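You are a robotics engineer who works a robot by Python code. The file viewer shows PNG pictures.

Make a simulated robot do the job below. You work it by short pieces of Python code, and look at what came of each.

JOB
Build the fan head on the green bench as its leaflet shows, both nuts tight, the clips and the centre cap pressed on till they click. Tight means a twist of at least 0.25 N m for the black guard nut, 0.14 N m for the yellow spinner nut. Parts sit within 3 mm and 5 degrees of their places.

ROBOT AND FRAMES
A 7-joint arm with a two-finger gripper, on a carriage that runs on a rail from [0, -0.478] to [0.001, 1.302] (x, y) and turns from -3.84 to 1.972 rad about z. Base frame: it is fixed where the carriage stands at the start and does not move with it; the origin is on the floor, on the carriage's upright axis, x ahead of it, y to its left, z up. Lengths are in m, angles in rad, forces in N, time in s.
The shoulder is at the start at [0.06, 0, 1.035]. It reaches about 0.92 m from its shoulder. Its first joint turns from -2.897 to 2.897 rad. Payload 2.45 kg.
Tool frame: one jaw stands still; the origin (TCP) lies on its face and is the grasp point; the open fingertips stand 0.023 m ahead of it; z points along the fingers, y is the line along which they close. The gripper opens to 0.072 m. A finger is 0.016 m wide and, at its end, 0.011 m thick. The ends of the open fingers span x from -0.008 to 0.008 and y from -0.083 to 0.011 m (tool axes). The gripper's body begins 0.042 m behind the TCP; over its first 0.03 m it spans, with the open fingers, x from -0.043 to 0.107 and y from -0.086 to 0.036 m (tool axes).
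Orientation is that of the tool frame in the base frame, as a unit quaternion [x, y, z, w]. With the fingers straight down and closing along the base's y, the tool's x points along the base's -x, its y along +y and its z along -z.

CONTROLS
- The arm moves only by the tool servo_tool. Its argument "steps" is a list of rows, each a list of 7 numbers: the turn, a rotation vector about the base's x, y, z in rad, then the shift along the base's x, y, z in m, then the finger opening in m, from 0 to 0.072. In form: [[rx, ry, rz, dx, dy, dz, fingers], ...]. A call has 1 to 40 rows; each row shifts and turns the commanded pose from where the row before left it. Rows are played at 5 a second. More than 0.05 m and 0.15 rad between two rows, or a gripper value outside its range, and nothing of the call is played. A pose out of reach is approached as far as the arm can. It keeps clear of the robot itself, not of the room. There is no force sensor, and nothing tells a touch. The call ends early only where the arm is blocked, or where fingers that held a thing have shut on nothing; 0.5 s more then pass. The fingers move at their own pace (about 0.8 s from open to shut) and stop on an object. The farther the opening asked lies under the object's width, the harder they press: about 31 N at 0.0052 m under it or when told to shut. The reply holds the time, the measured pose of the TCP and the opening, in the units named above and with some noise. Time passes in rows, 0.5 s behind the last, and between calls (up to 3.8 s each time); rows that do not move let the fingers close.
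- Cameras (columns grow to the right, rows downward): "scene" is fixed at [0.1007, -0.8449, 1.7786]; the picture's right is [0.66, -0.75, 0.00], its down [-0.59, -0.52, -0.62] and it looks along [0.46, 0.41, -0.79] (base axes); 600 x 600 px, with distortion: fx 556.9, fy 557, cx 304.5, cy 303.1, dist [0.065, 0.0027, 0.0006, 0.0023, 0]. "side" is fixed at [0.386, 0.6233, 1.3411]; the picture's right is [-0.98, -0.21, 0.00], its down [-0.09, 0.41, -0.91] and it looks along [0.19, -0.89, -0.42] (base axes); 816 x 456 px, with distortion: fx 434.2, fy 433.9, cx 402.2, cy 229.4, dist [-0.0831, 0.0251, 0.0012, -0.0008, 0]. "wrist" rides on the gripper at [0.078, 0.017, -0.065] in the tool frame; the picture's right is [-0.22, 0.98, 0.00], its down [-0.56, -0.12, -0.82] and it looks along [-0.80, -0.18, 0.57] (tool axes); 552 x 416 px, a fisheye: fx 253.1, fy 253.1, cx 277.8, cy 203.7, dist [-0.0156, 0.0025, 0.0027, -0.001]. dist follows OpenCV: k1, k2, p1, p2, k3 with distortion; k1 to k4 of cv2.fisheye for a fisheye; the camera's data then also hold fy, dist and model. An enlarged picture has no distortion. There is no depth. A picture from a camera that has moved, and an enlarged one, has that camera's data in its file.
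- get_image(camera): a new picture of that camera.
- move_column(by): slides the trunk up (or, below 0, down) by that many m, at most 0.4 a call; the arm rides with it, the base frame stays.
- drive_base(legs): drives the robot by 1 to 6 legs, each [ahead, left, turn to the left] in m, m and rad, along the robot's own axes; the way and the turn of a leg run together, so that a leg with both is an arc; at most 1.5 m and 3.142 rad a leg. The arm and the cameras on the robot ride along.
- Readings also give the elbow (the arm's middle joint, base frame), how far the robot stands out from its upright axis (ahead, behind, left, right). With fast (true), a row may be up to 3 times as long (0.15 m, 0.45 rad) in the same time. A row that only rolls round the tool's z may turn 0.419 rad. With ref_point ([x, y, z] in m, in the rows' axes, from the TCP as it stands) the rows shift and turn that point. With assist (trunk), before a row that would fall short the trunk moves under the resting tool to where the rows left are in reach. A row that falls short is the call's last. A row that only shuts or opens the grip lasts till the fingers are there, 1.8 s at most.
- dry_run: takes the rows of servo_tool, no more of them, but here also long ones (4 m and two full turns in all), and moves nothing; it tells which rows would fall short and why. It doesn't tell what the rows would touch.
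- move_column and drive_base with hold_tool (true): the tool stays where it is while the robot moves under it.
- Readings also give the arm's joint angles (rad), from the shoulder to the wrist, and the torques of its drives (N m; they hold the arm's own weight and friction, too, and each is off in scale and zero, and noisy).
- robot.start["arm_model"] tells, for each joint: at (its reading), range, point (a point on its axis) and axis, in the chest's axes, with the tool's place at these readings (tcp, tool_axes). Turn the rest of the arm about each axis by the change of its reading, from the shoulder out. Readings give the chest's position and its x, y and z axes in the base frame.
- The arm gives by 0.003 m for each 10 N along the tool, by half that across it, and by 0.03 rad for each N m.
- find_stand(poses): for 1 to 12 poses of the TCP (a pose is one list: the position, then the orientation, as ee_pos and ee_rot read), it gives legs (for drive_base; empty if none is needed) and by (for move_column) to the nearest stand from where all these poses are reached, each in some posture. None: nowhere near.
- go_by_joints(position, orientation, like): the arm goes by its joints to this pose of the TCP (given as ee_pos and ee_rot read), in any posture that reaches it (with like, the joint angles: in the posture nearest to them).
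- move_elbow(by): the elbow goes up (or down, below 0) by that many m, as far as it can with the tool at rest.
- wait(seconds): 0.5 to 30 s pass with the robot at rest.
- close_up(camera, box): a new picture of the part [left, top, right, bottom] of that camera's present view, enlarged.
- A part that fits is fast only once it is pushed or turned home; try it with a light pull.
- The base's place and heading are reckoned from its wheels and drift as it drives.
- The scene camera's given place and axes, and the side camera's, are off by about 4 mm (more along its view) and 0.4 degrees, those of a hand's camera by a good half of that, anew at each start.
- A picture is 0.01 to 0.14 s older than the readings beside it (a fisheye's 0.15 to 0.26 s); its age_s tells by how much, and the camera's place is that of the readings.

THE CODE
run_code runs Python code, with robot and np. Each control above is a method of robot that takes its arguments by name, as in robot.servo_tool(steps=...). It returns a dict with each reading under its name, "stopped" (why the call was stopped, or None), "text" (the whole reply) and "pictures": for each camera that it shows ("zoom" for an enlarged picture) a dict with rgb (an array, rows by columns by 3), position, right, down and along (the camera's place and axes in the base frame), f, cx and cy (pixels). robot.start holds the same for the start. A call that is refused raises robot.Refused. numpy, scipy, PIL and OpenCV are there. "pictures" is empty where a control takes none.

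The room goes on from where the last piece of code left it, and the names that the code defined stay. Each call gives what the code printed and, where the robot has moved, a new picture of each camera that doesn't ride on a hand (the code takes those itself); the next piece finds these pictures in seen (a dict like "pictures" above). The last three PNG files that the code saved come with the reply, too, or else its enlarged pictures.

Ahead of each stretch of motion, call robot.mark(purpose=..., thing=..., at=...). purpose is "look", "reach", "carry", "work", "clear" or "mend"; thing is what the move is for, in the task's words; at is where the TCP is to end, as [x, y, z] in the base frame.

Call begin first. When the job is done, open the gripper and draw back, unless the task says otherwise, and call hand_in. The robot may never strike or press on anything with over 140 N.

Request:
begin()

```text
The code runs in /workdir/runs/start0.
time: 0.0
ee_pos: [0.2338, -0.3267, 1.1835]
ee_rot: [0.0, 1.0, 0.0, -0.001]
grip_width: 0.072
joint angles: [0.962, 0.035, -0.126, 1.881, -0.414, 1.452, -1.506]
joint torques: [-0.34, -7.58, 0.1, -8.67, -0.15, -0.25, -0.08]
elbow: [0.0872, -0.0432, 1.4404]
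trunk travel left (down, up): [-0.518, 0.072]
robot x, y, heading: [0.0018, -0.0003, 0.005]
stands out: [0.294, 0.228, 1.512, 0.688]
chest position: [-0.0002, -0.0002, 1.0344]
chest axes: [[1.0, 0.0, 0.0], [0.0, 1.0, 0.0], [0.0, 0.0, 1.0]]
at 0 s; pictures: scene, side
```

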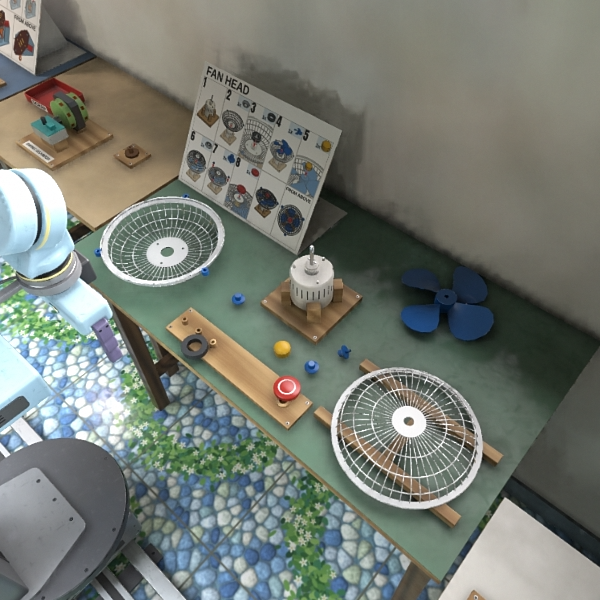

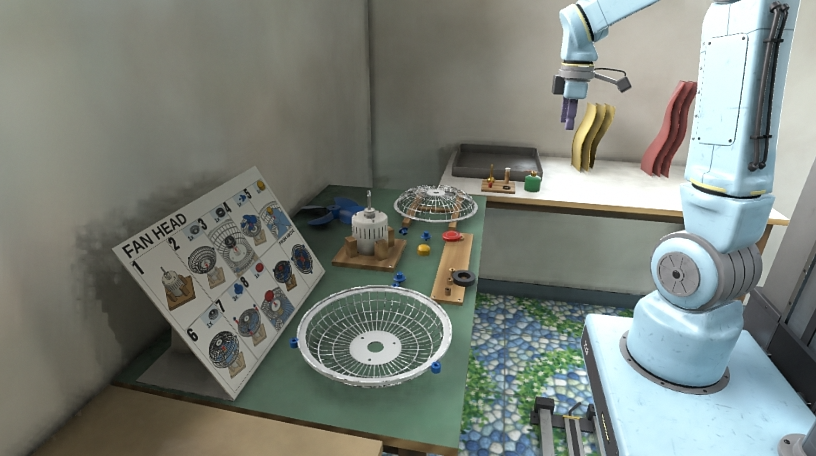

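```python
from PIL import Image
import cv2
print(robot.start.keys())
print(robot.start['arm_model'])
def save(p,name):
    Image.fromarray(p['rgb']).save(name)
r=robot.close_up(camera='scene',box=[165,50,365,260]); print(r['text']); z=r['pictures']['zoom']; print(z['rgb'].shape, {k:v for k,v in z.items() if k!='rgb'}); save(z,'a.png')
r=robot.close_up(camera='side',box=[100,160,340,400]); save(r['pictures']['zoom'],'b.png')
```

```text
dict_keys(['stopped', 'text', 'time', 'ee_pos', 'ee_rot', 'grip_width', 'joint angles', 'joint torques', 'elbow', 'trunk travel left (down, up)', 'robot x, y, heading', 'stands out', 'chest position', 'chest axes', 'pictures', 'arm_model'])
{'at': [0.96203, 0.03438, -0.12479, 1.88181, -0.41364, 1.45299, -1.50657], 'range': [[-2.86234, 2.86234], [-1.46608, 2.05949], [-2.56563, 2.56563], [0.03491, 2.56563], [-2.86234, 2.86234], [-2.86234, 2.86234], [-3.00197, 3.00197]], 'point': [[0.06, 0.0, -0.1684], [0.06, 0.0, 0.0], [0.0624, -0.0034, 0.1217], [0.0858, -0.0453, 0.4043], [0.1372, -0.1432, 0.4053], [0.2334, -0.3269, 0.3307], [0.2334, -0.3269, 0.2607]], 'axis': [[0.0, 0.0, -1.0], [0.8204, 0.5718, 0.0], [0.0197, -0.0282, 0.9994], [0.8852, 0.4653, -0.0043], [0.4366, -0.8336, -0.3383], [0.8642, 0.0555, -0.5002], [0.0, 0.0, -1.0]], 'slides': [False, False, False, False, False, False, False], 'tcp': [0.2334, -0.3269, 0.1491], 'tool_axes': [[-1.0, 0.0001, 0.0], [0.0001, 1.0, 0.0], [0.0, 0.0, -1.0]]}
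2.90 times; it has an f, cx and cy of its own
(600, 600, 3) {'position': array([ 0.1007, -0.8449,  1.7786]), 'right': array([ 0.6597, -0.7515,  0.    ]), 'down': array([-0.5905, -0.5183, -0.6186]), 'along': array([ 0.4649,  0.4081, -0.7857]), 'f': 1614.5, 'cx': 414.0, 'cy': 724.5, 'age_s': 0.141}
at 0 s; pictures: a.png, b.png
```

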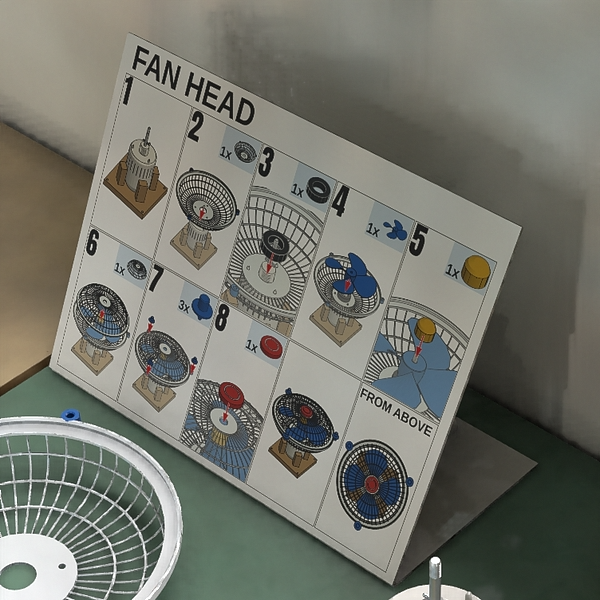

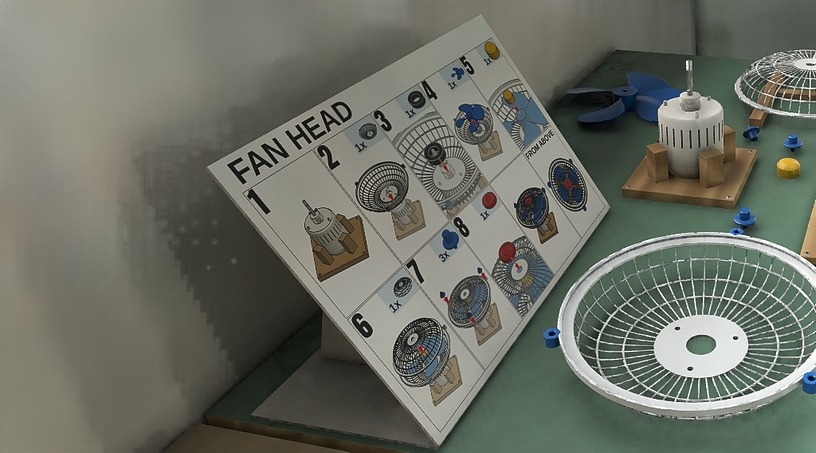

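```python
def zoom(cam,box,name=None,scale=1):
    z=robot.close_up(camera=cam,box=box)['pictures']['zoom']
    if name:
        im=Image.fromarray(z['rgb'])
        if scale!=1: im=im.resize((int(im.width*scale),int(im.height*scale)),Image.LANCZOS)
        im.save(name)
    return z
zoom('scene',[188,75,278,165],'a.png',1.6)
zoom('scene',[255,105,345,195],'b.png',1.6)
zoom('scene',[178,135,268,225],'c.png',1.6);
```

```text
at 0 s; pictures: a.png, b.png, c.png
```

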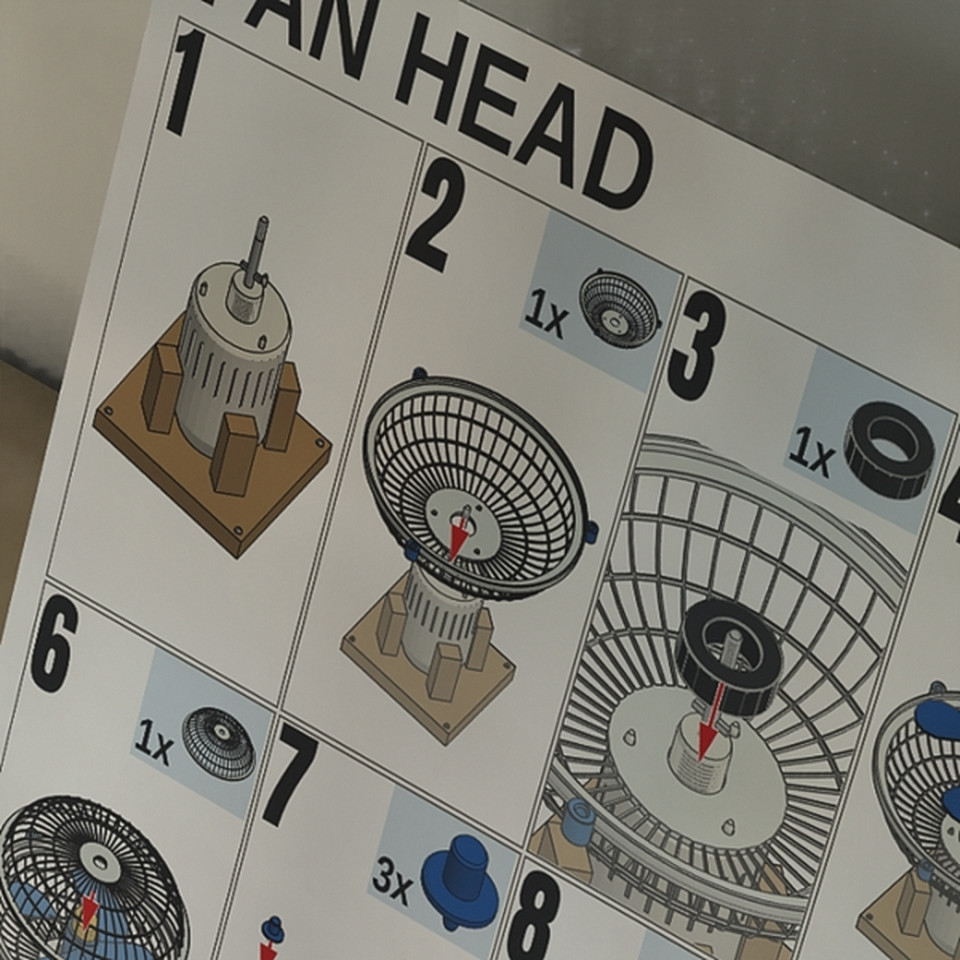

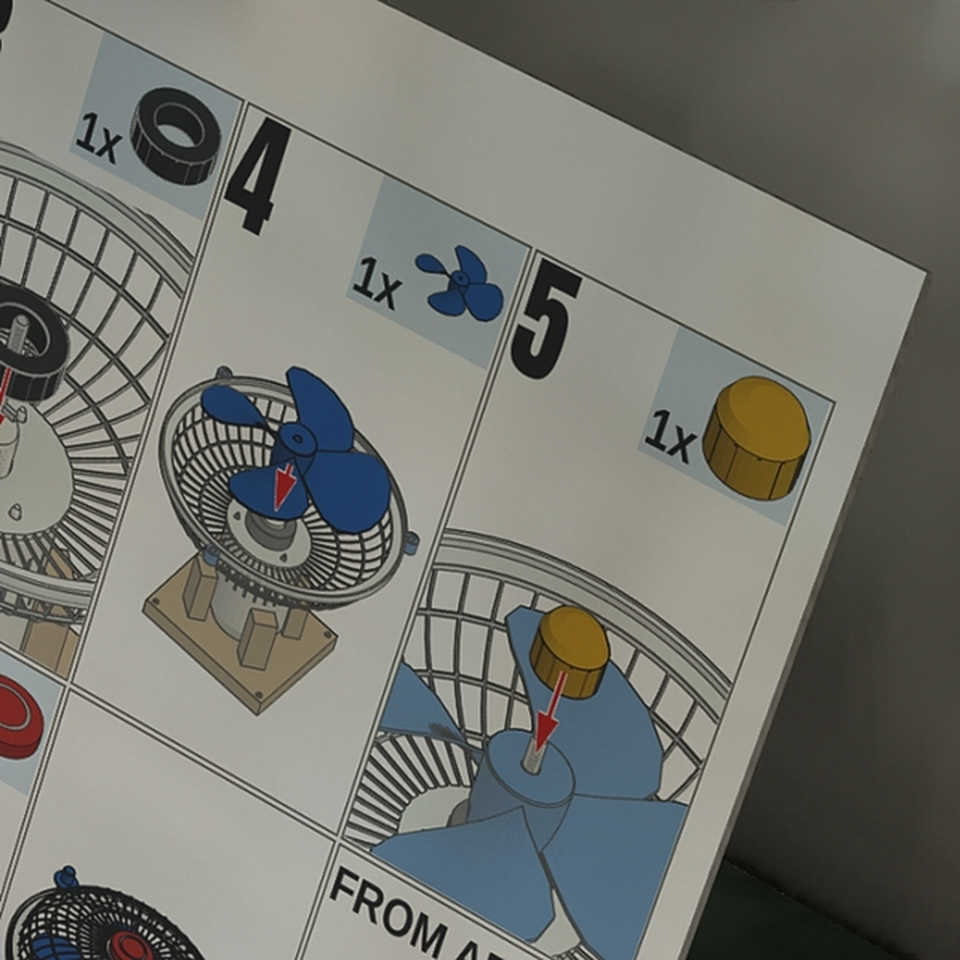

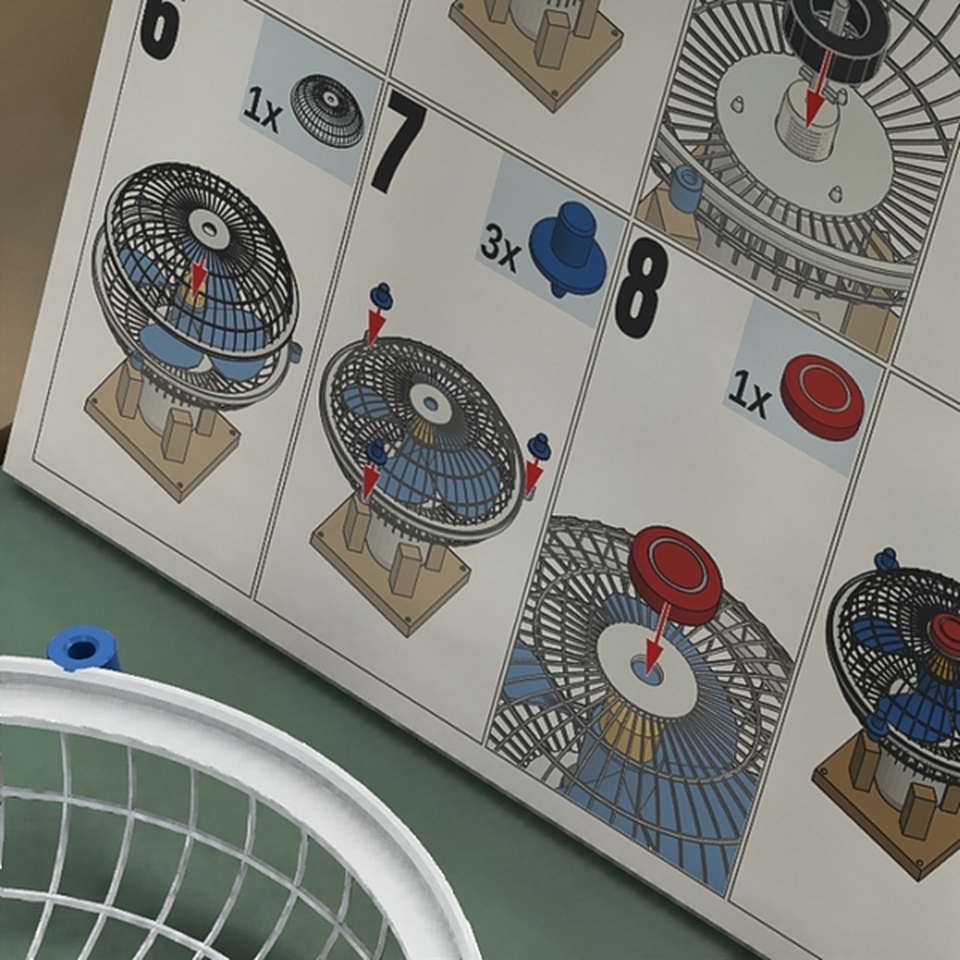

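```python
zoom('scene',[240,165,330,255],'a.png',1.6)
zoom('scene',[262,238,362,338],'b.png',1.6)
zoom('side',[320,180,420,280],'c.png',1.6);
```

```text
at 0 s; pictures: a.png, b.png, c.png
```

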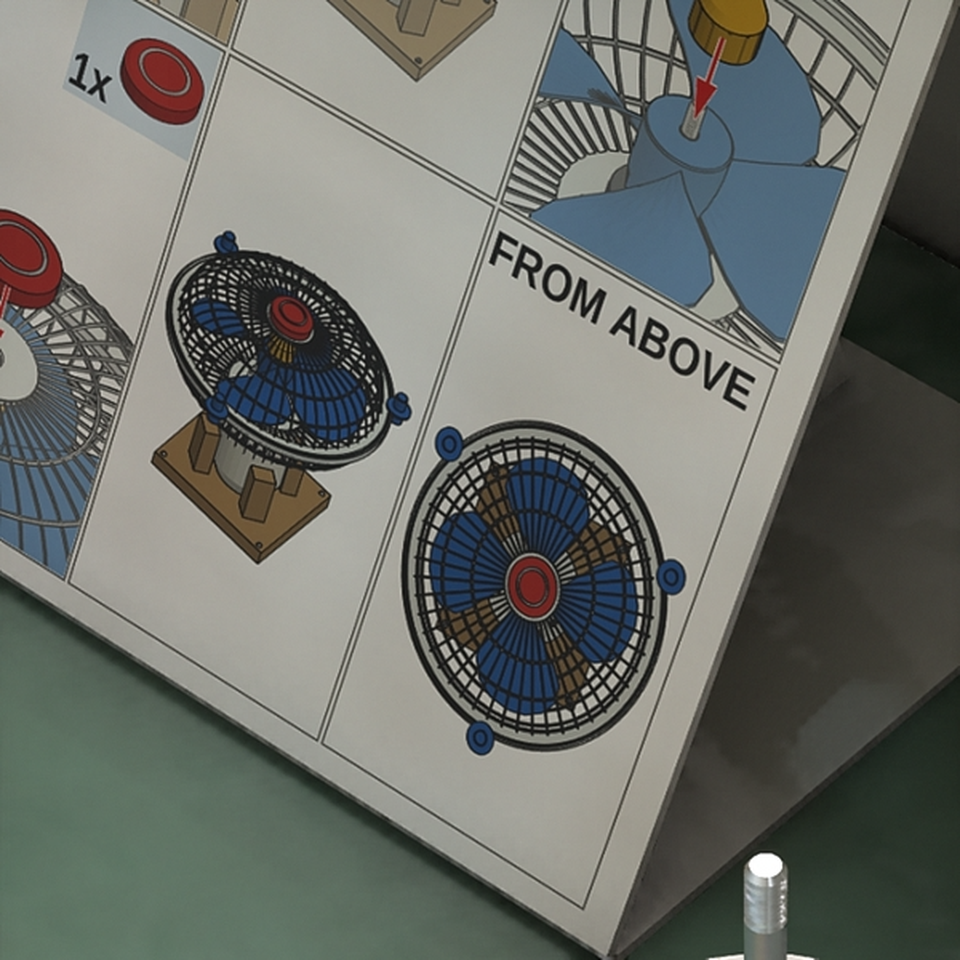

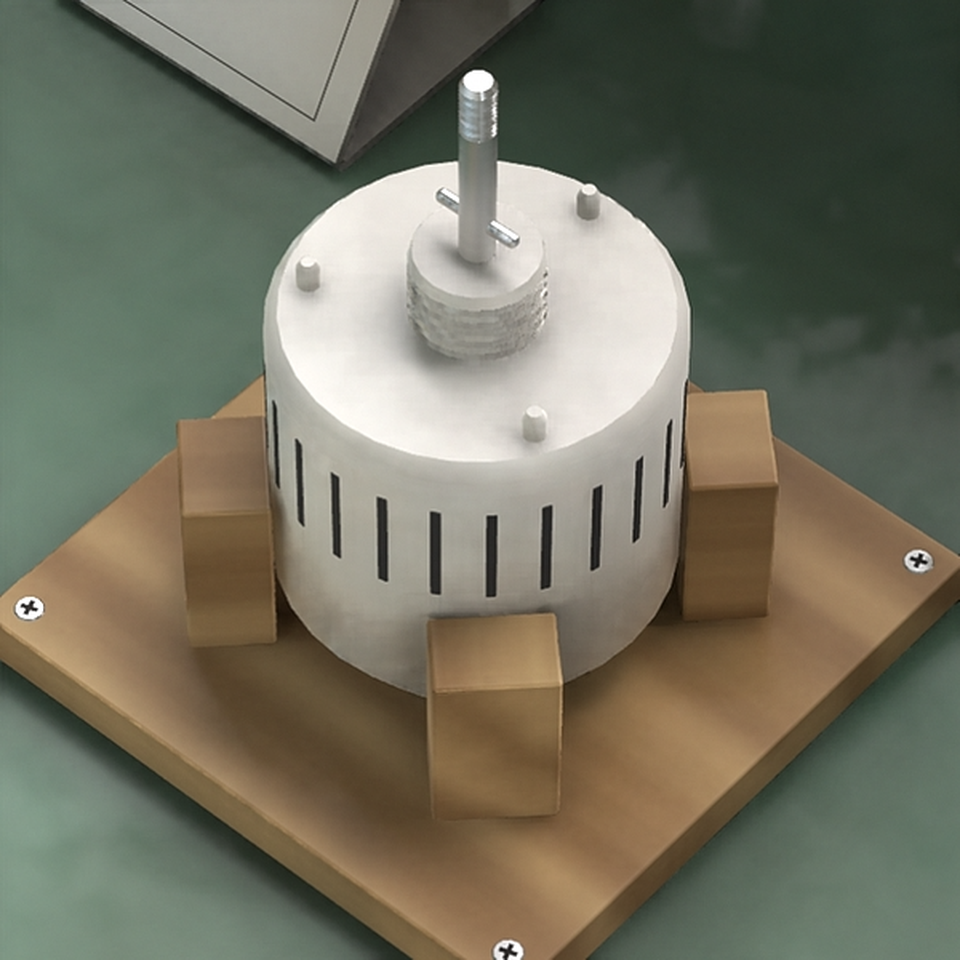

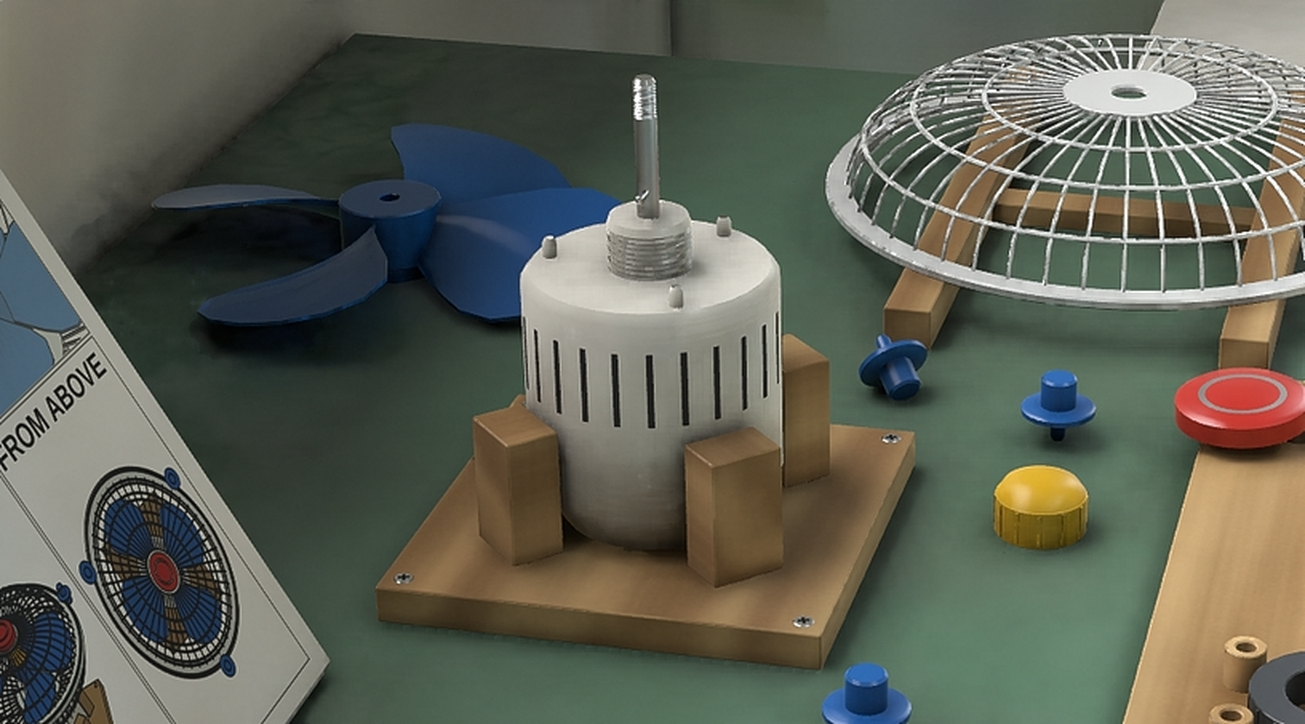

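```python
zoom('scene',[88,170,232,314],'a.png',1.6)
zoom('scene',[260,320,360,420],'b.png',1.6)
zoom('scene',[160,280,260,380],'c.png',1.6);
```

```text
at 0 s; pictures: a.png, b.png, c.png
```

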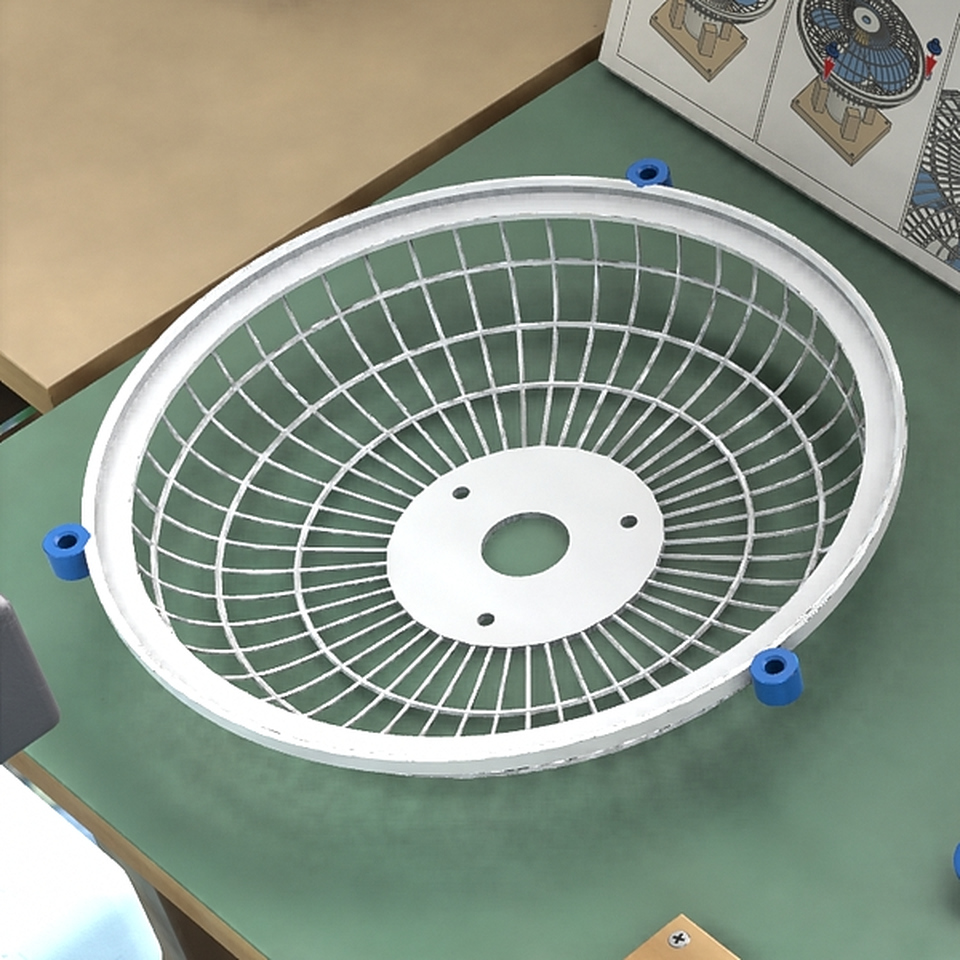

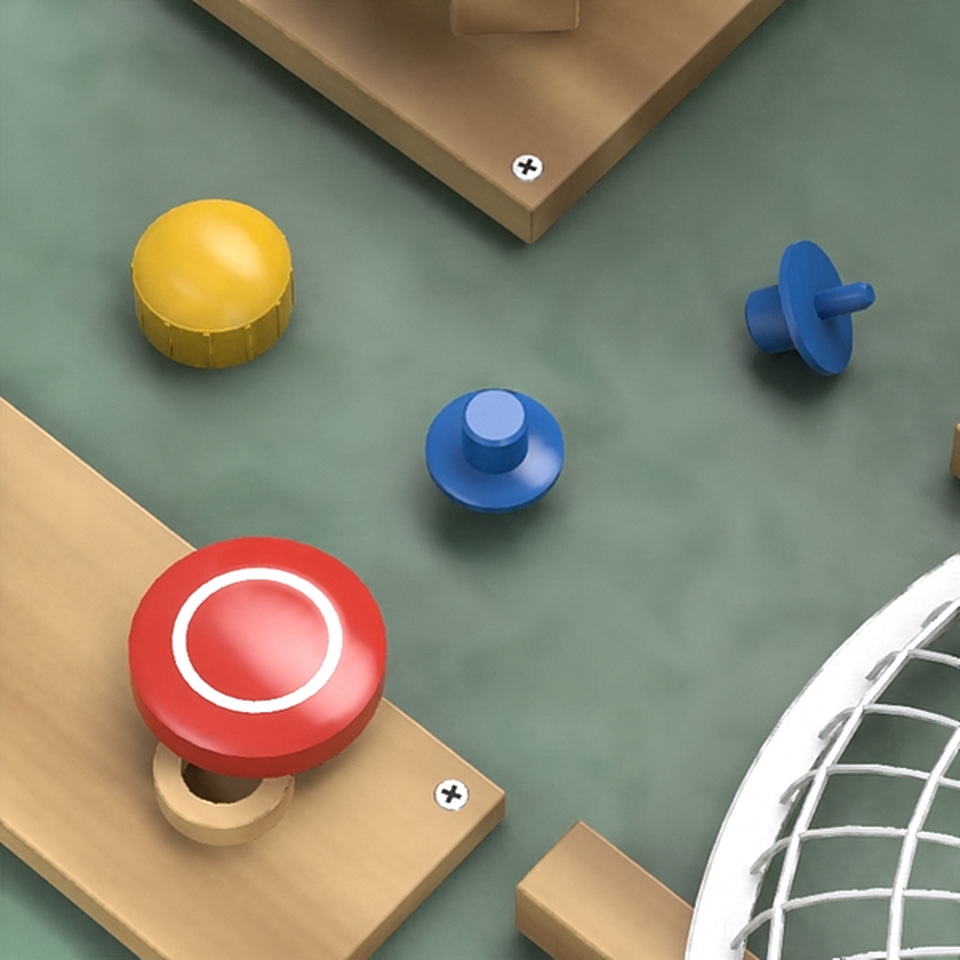

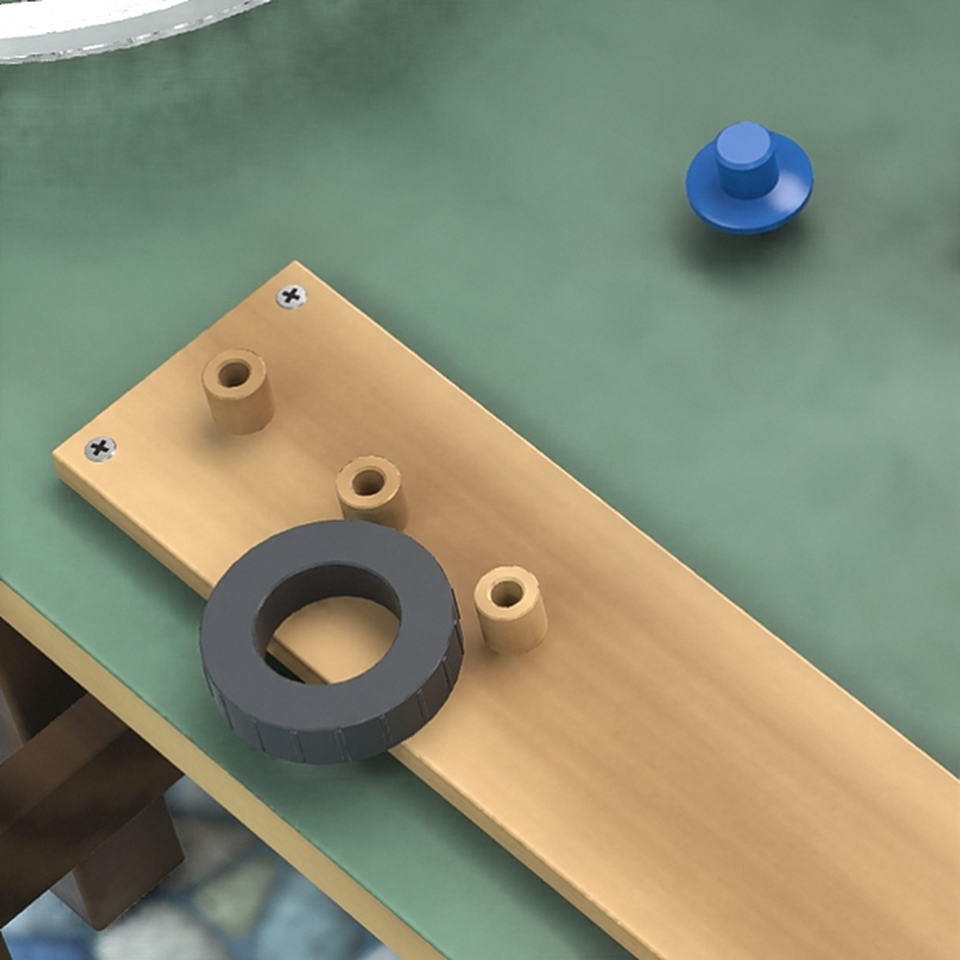

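```python
zoom('scene',[395,250,500,355],'a.png',1.6)
zoom('scene',[310,345,505,540],'b.png',1.6)
zoom('side',[380,215,500,310],'c.png',1.6);
```

```text
at 0 s; pictures: a.png, b.png, c.png
```

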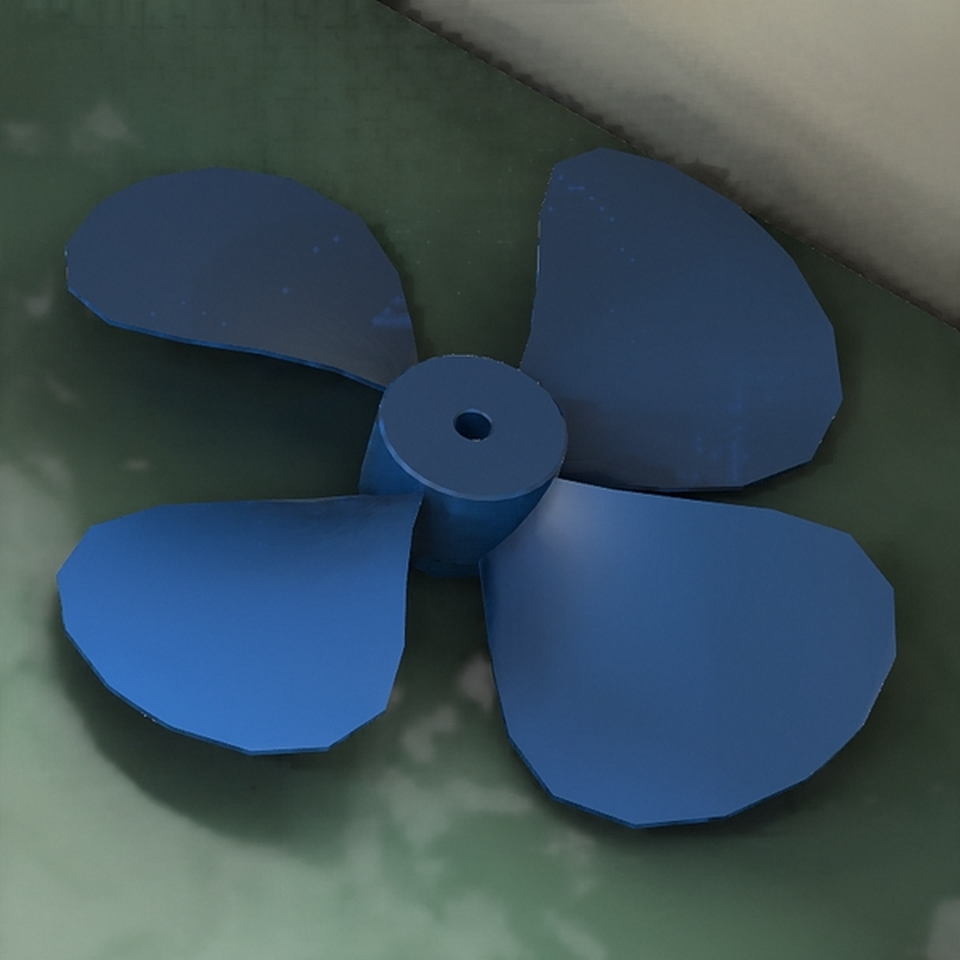

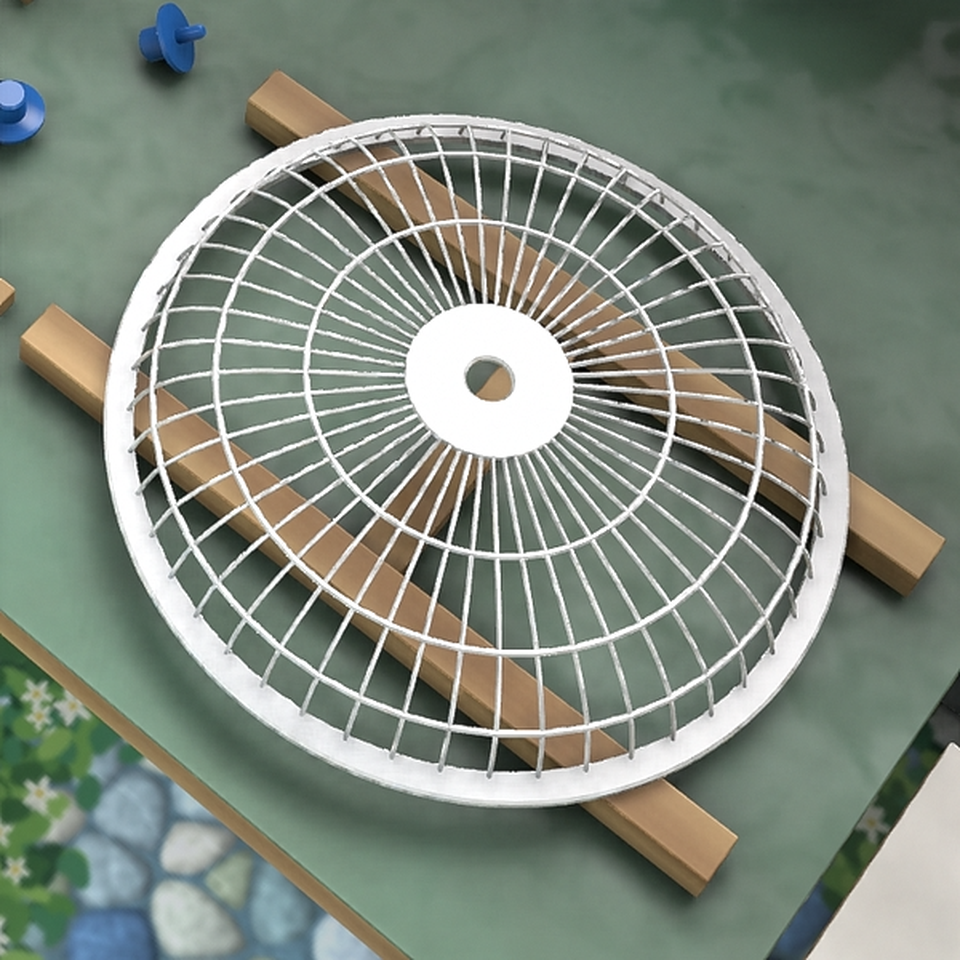

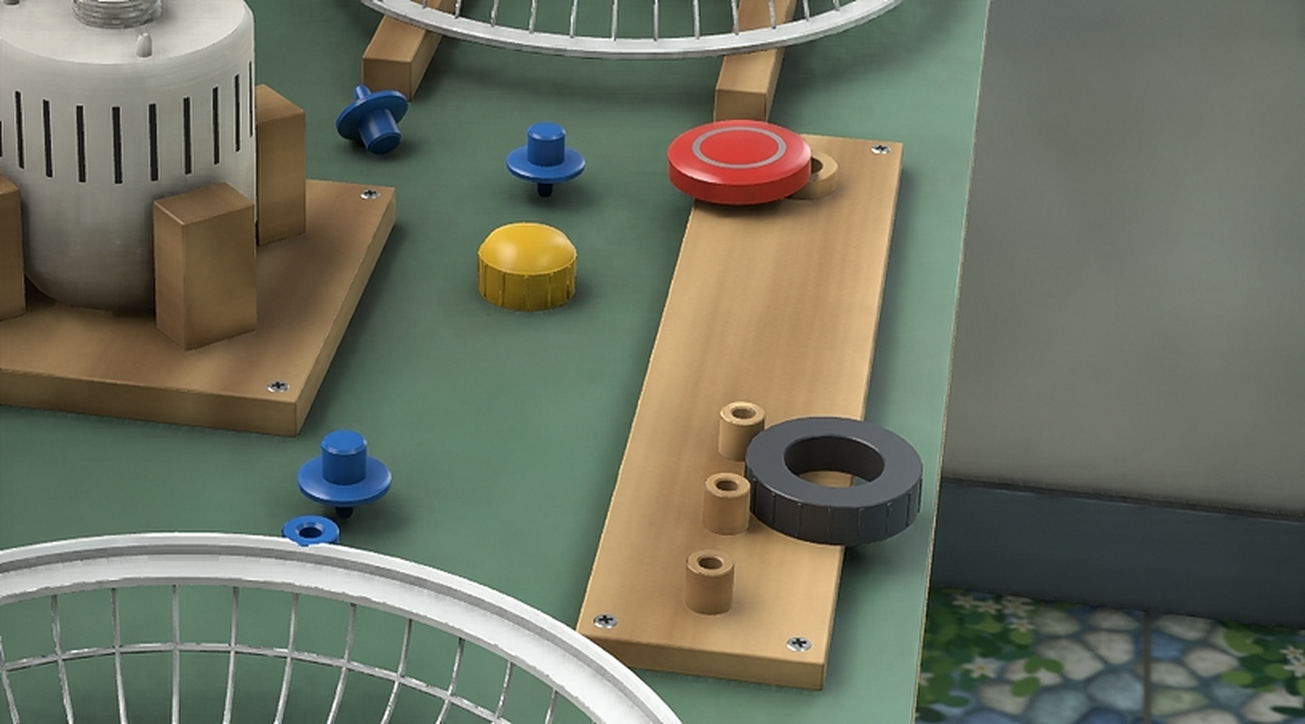

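```python
r=robot.get_image(camera='wrist'); w=r['pictures']['wrist']; print({k:v for k,v in w.items() if k!='rgb'}); print(r['text'])
Image.fromarray(w['rgb']).resize((1104,832),Image.LANCZOS).save('a.png')
zoom('side',[520,40,660,140],'b.png',1.6)
zoom('scene',[40,270,140,370],'c.png',1.6);
print({k:v for k,v in robot.start['pictures']['scene'].items() if k!='rgb'})
print({k:v for k,v in robot.start['pictures']['side'].items() if k!='rgb'})
```

```text
{'position': array([ 0.1551, -0.3091,  1.2493]), 'right': array([ 0.2177,  0.976 , -0.001 ]), 'down': array([ 0.5591, -0.1239,  0.8198]), 'along': array([ 0.8   , -0.179 , -0.5726]), 'f': 253.1, 'cx': 277.8, 'cy': 203.7, 'fy': 253.1, 'dist': array([-0.0156,  0.0025,  0.0027, -0.001 ]), 'model': 'fisheye', 'age_s': 0.205}
taken
{'position': array([ 0.1007, -0.8449,  1.7786]), 'right': array([ 0.6597, -0.7515,  0.    ]), 'down': array([-0.5905, -0.5183, -0.6186]), 'along': array([ 0.4649,  0.4081, -0.7857]), 'f': 556.9, 'cx': 304.5, 'cy': 303.1, 'fy': 557.0, 'dist': array([0.065 , 0.0027, 0.0006, 0.0023, 0.    ]), 'model': 'radial', 'age_s': 0.141}
{'position': array([0.386 , 0.6233, 1.3411]), 'right': array([-0.9778, -0.2095,  0.    ]), 'down': array([-0.0879,  0.41  , -0.9078]), 'along': array([ 0.1902, -0.8877, -0.4193]), 'f': 434.2, 'cx': 402.2, 'cy': 229.4, 'fy': 433.9, 'dist': array([-0.0831,  0.0251,  0.0012, -0.0008,  0.    ]), 'model': 'radial', 'age_s': 0.115}
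at 0 s; pictures: a.png, b.png, c.png
```

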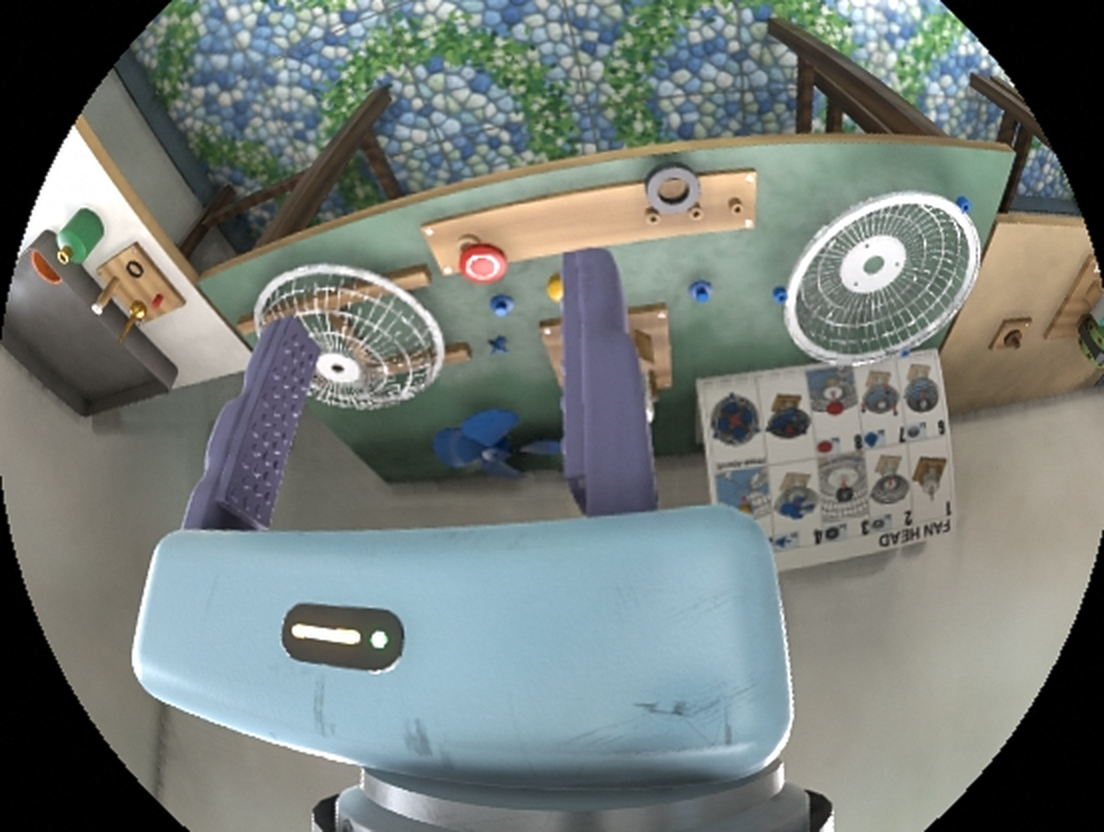

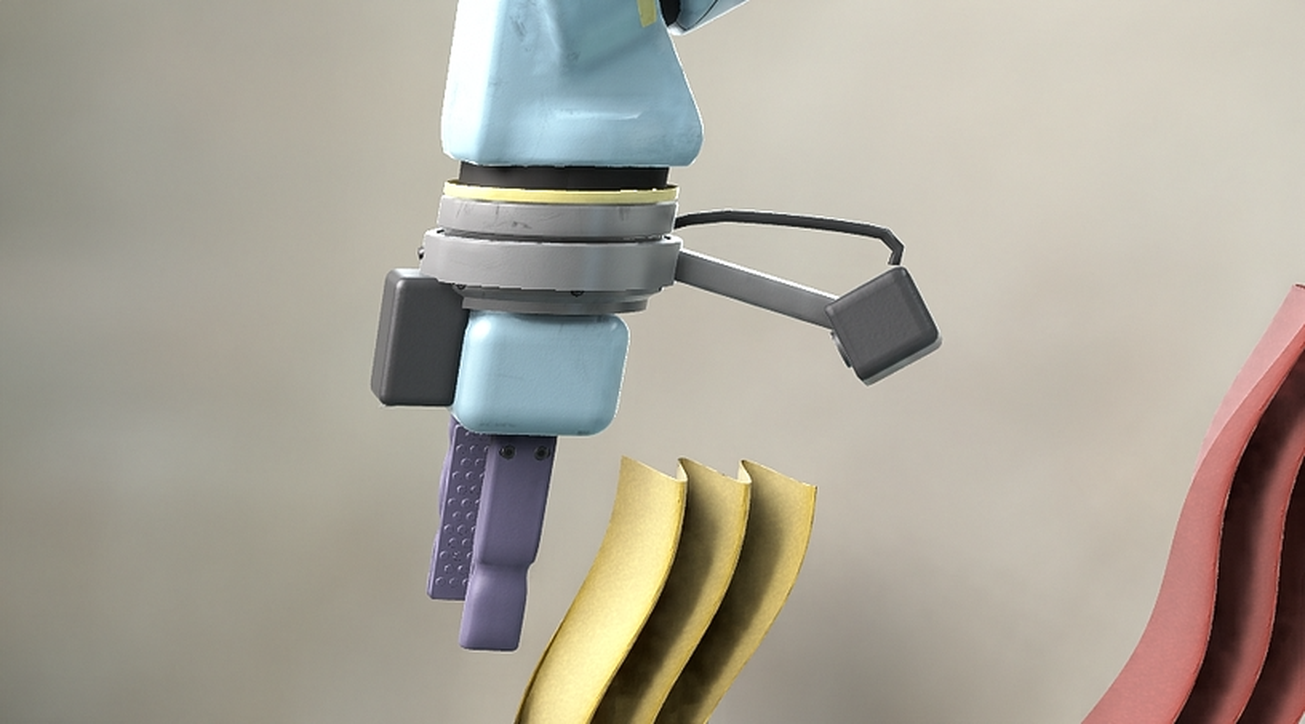

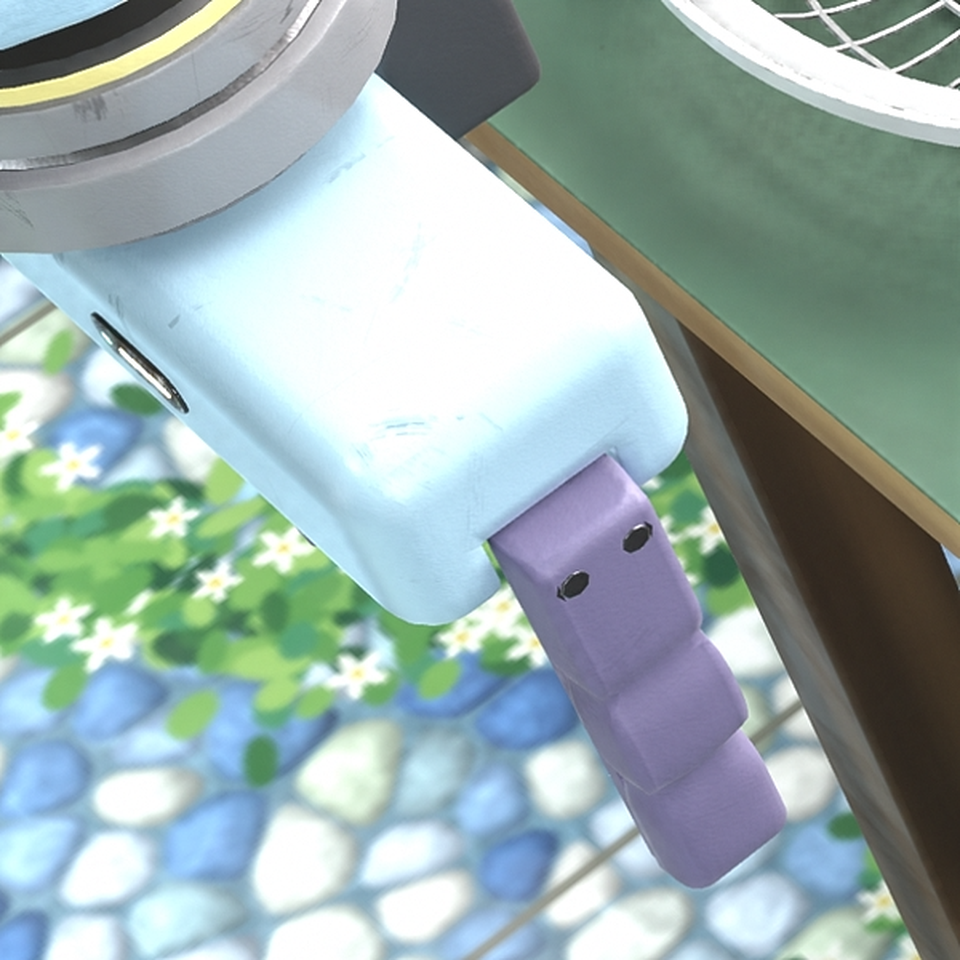

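```python
from scipy.spatial.transform import Rotation as Rot
from scipy.optimize import least_squares
from PIL import ImageDraw
np.set_printoptions(precision=4,suppress=True,linewidth=160)
def camR(p): return np.array([p['right'],p['down'],p['along']]).T
def ray(p,u,v):
    if p.get('model')=='fisheye':
        K=np.array([[p['f'],0,p['cx']],[0,p['fy'],p['cy']],[0,0,1]])
        x,y=cv2.fisheye.undistortPoints(np.array([[[u,v]]],float),K,np.array(p['dist']))[0,0]
    elif p.get('model')=='radial':
        K=np.array([[p['f'],0,p['cx']],[0,p['fy'],p['cy']],[0,0,1]])
        x,y=cv2.undistortPoints(np.array([[[u,v]]],float),K,np.array(p['dist']))[0,0]
    else:
        x,y=(u-p['cx'])/p['f'],(v-p['cy'])/p['f']
    d=camR(p)@np.array([x,y,1.]); return np.array(p['position']),d/np.linalg.norm(d)
def proj(p,X):
    X=np.atleast_2d(np.array(X,float)); c=(X-np.array(p['position']))@np.linalg.inv(camR(p)).T
    if p.get('model')=='fisheye':
        r=np.hypot(c[:,0],c[:,1]); th=np.arctan2(r,c[:,2]); k=p['dist']
        td=th*(1+k[0]*th**2+k[1]*th**4+k[2]*th**6+k[3]*th**8)
        return np.c_[p['cx']+p['f']*td*c[:,0]/r,p['cy']+p['fy']*td*c[:,1]/r]
    if p.get('model')=='radial':
        K=np.array([[p['f'],0,p['cx']],[0,p['fy'],p['cy']],[0,0,1]])
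        return cv2.projectPoints(c,np.zeros(3),np.zeros(3),K,np.array(p['dist']))[0][:,0]
    return np.c_[p['cx']+p['f']*c[:,0]/c[:,2],p['cy']+p['f']*c[:,1]/c[:,2]]
def tri(obs):
    A=np.zeros((3,3));b=np.zeros(3);rs=[ray(*o) for o in obs]
    for o,d in rs:
        M=np.eye(3)-np.outer(d,d);A+=M;b+=M@o
    X=np.linalg.solve(A,b)
    return X,np.array([np.linalg.norm(np.cross(X-o,d)) for o,d in rs])
def onz(p,u,v,z):
    o,d=ray(p,u,v); return o+d*(z-o[2])/d[2]
Z={}
Z['s_motor']=zoom('scene',[262,238,362,338])
Z['d_motor']=zoom('side',[320,180,420,280])
for k in Z: print(k,Z[k]['rgb'].shape,{a:b for a,b in Z[k].items() if a!='rgb'})
s=lambda u:(u+0.5)/1.6-0.5
print('shaft top',tri([(Z['s_motor'],s(478),s(81)),(Z['d_motor'],s(644),s(77))]))
print('screw -x+y',tri([(Z['s_motor'],s(29),s(607)),(Z['d_motor'],s(802),s(622))]))
print('screw -x-y',tri([(Z['s_motor'],s(508),s(951)),(Z['d_motor'],s(891),s(439))]))
W0={}
W0['a']=zoom('wrist',[380,85,500,190],'a.png',1.6)
W0['b']=zoom('wrist',[300,70,400,170],'b.png',1.6)
W0['c']=zoom('wrist',[200,95,300,195],'c.png',1.6)
for k in W0: print(k,W0[k]['rgb'].shape,{a:b for a,b in W0[k].items() if a!='rgb'})
```

```text
s_motor (600, 600, 3) {'position': array([ 0.1007, -0.8449,  1.7786]), 'right': array([ 0.6597, -0.7515,  0.    ]), 'down': array([-0.5905, -0.5183, -0.6186]), 'along': array([ 0.4649,  0.4081, -0.7857]), 'f': 3342.5, 'cx': 255.1, 'cy': 390.5, 'age_s': 0.141}
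d_motor (453, 816, 3) {'position': array([0.386 , 0.6233, 1.3411]), 'right': array([-0.9778, -0.2095,  0.    ]), 'down': array([-0.0879,  0.41  , -0.9078]), 'along': array([ 0.1902, -0.8877, -0.4193]), 'f': 1955.9, 'cx': 553.6, 'cy': 223.7, 'age_s': 0.115}
shaft top (array([ 0.6829, -0.3496,  0.9821]), array([0.0046, 0.0046]))
screw -x+y (array([ 0.6118, -0.2771,  0.8164]), array([0.0042, 0.0042]))
screw -x-y (array([ 0.6117, -0.4217,  0.8159]), array([0.0043, 0.0043]))
a (552, 552, 3) {'position': array([ 0.1551, -0.3091,  1.2493]), 'right': array([ 0.2177,  0.976 , -0.001 ]), 'down': array([ 0.5591, -0.1239,  0.8198]), 'along': array([ 0.8   , -0.179 , -0.5726]), 'f': 571.7, 'cx': -245.3, 'cy': 505.1, 'age_s': 0.205}
b (552, 552, 3) {'position': array([ 0.1551, -0.3091,  1.2493]), 'right': array([ 0.2177,  0.976 , -0.001 ]), 'down': array([ 0.5591, -0.1239,  0.8198]), 'along': array([ 0.8   , -0.179 , -0.5726]), 'f': 1073.4, 'cx': -89.5, 'cy': 696.0, 'age_s': 0.205}
c (552, 552, 3) {'position': array([ 0.1551, -0.3091,  1.2493]), 'right': array([ 0.2177,  0.976 , -0.001 ]), 'down': array([ 0.5591, -0.1239,  0.8198]), 'along': array([ 0.8   , -0.179 , -0.5726]), 'f': 1247.6, 'cx': 430.0, 'cy': 594.7, 'age_s': 0.205}
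at 0 s; pictures: a.png, b.png, c.png
```

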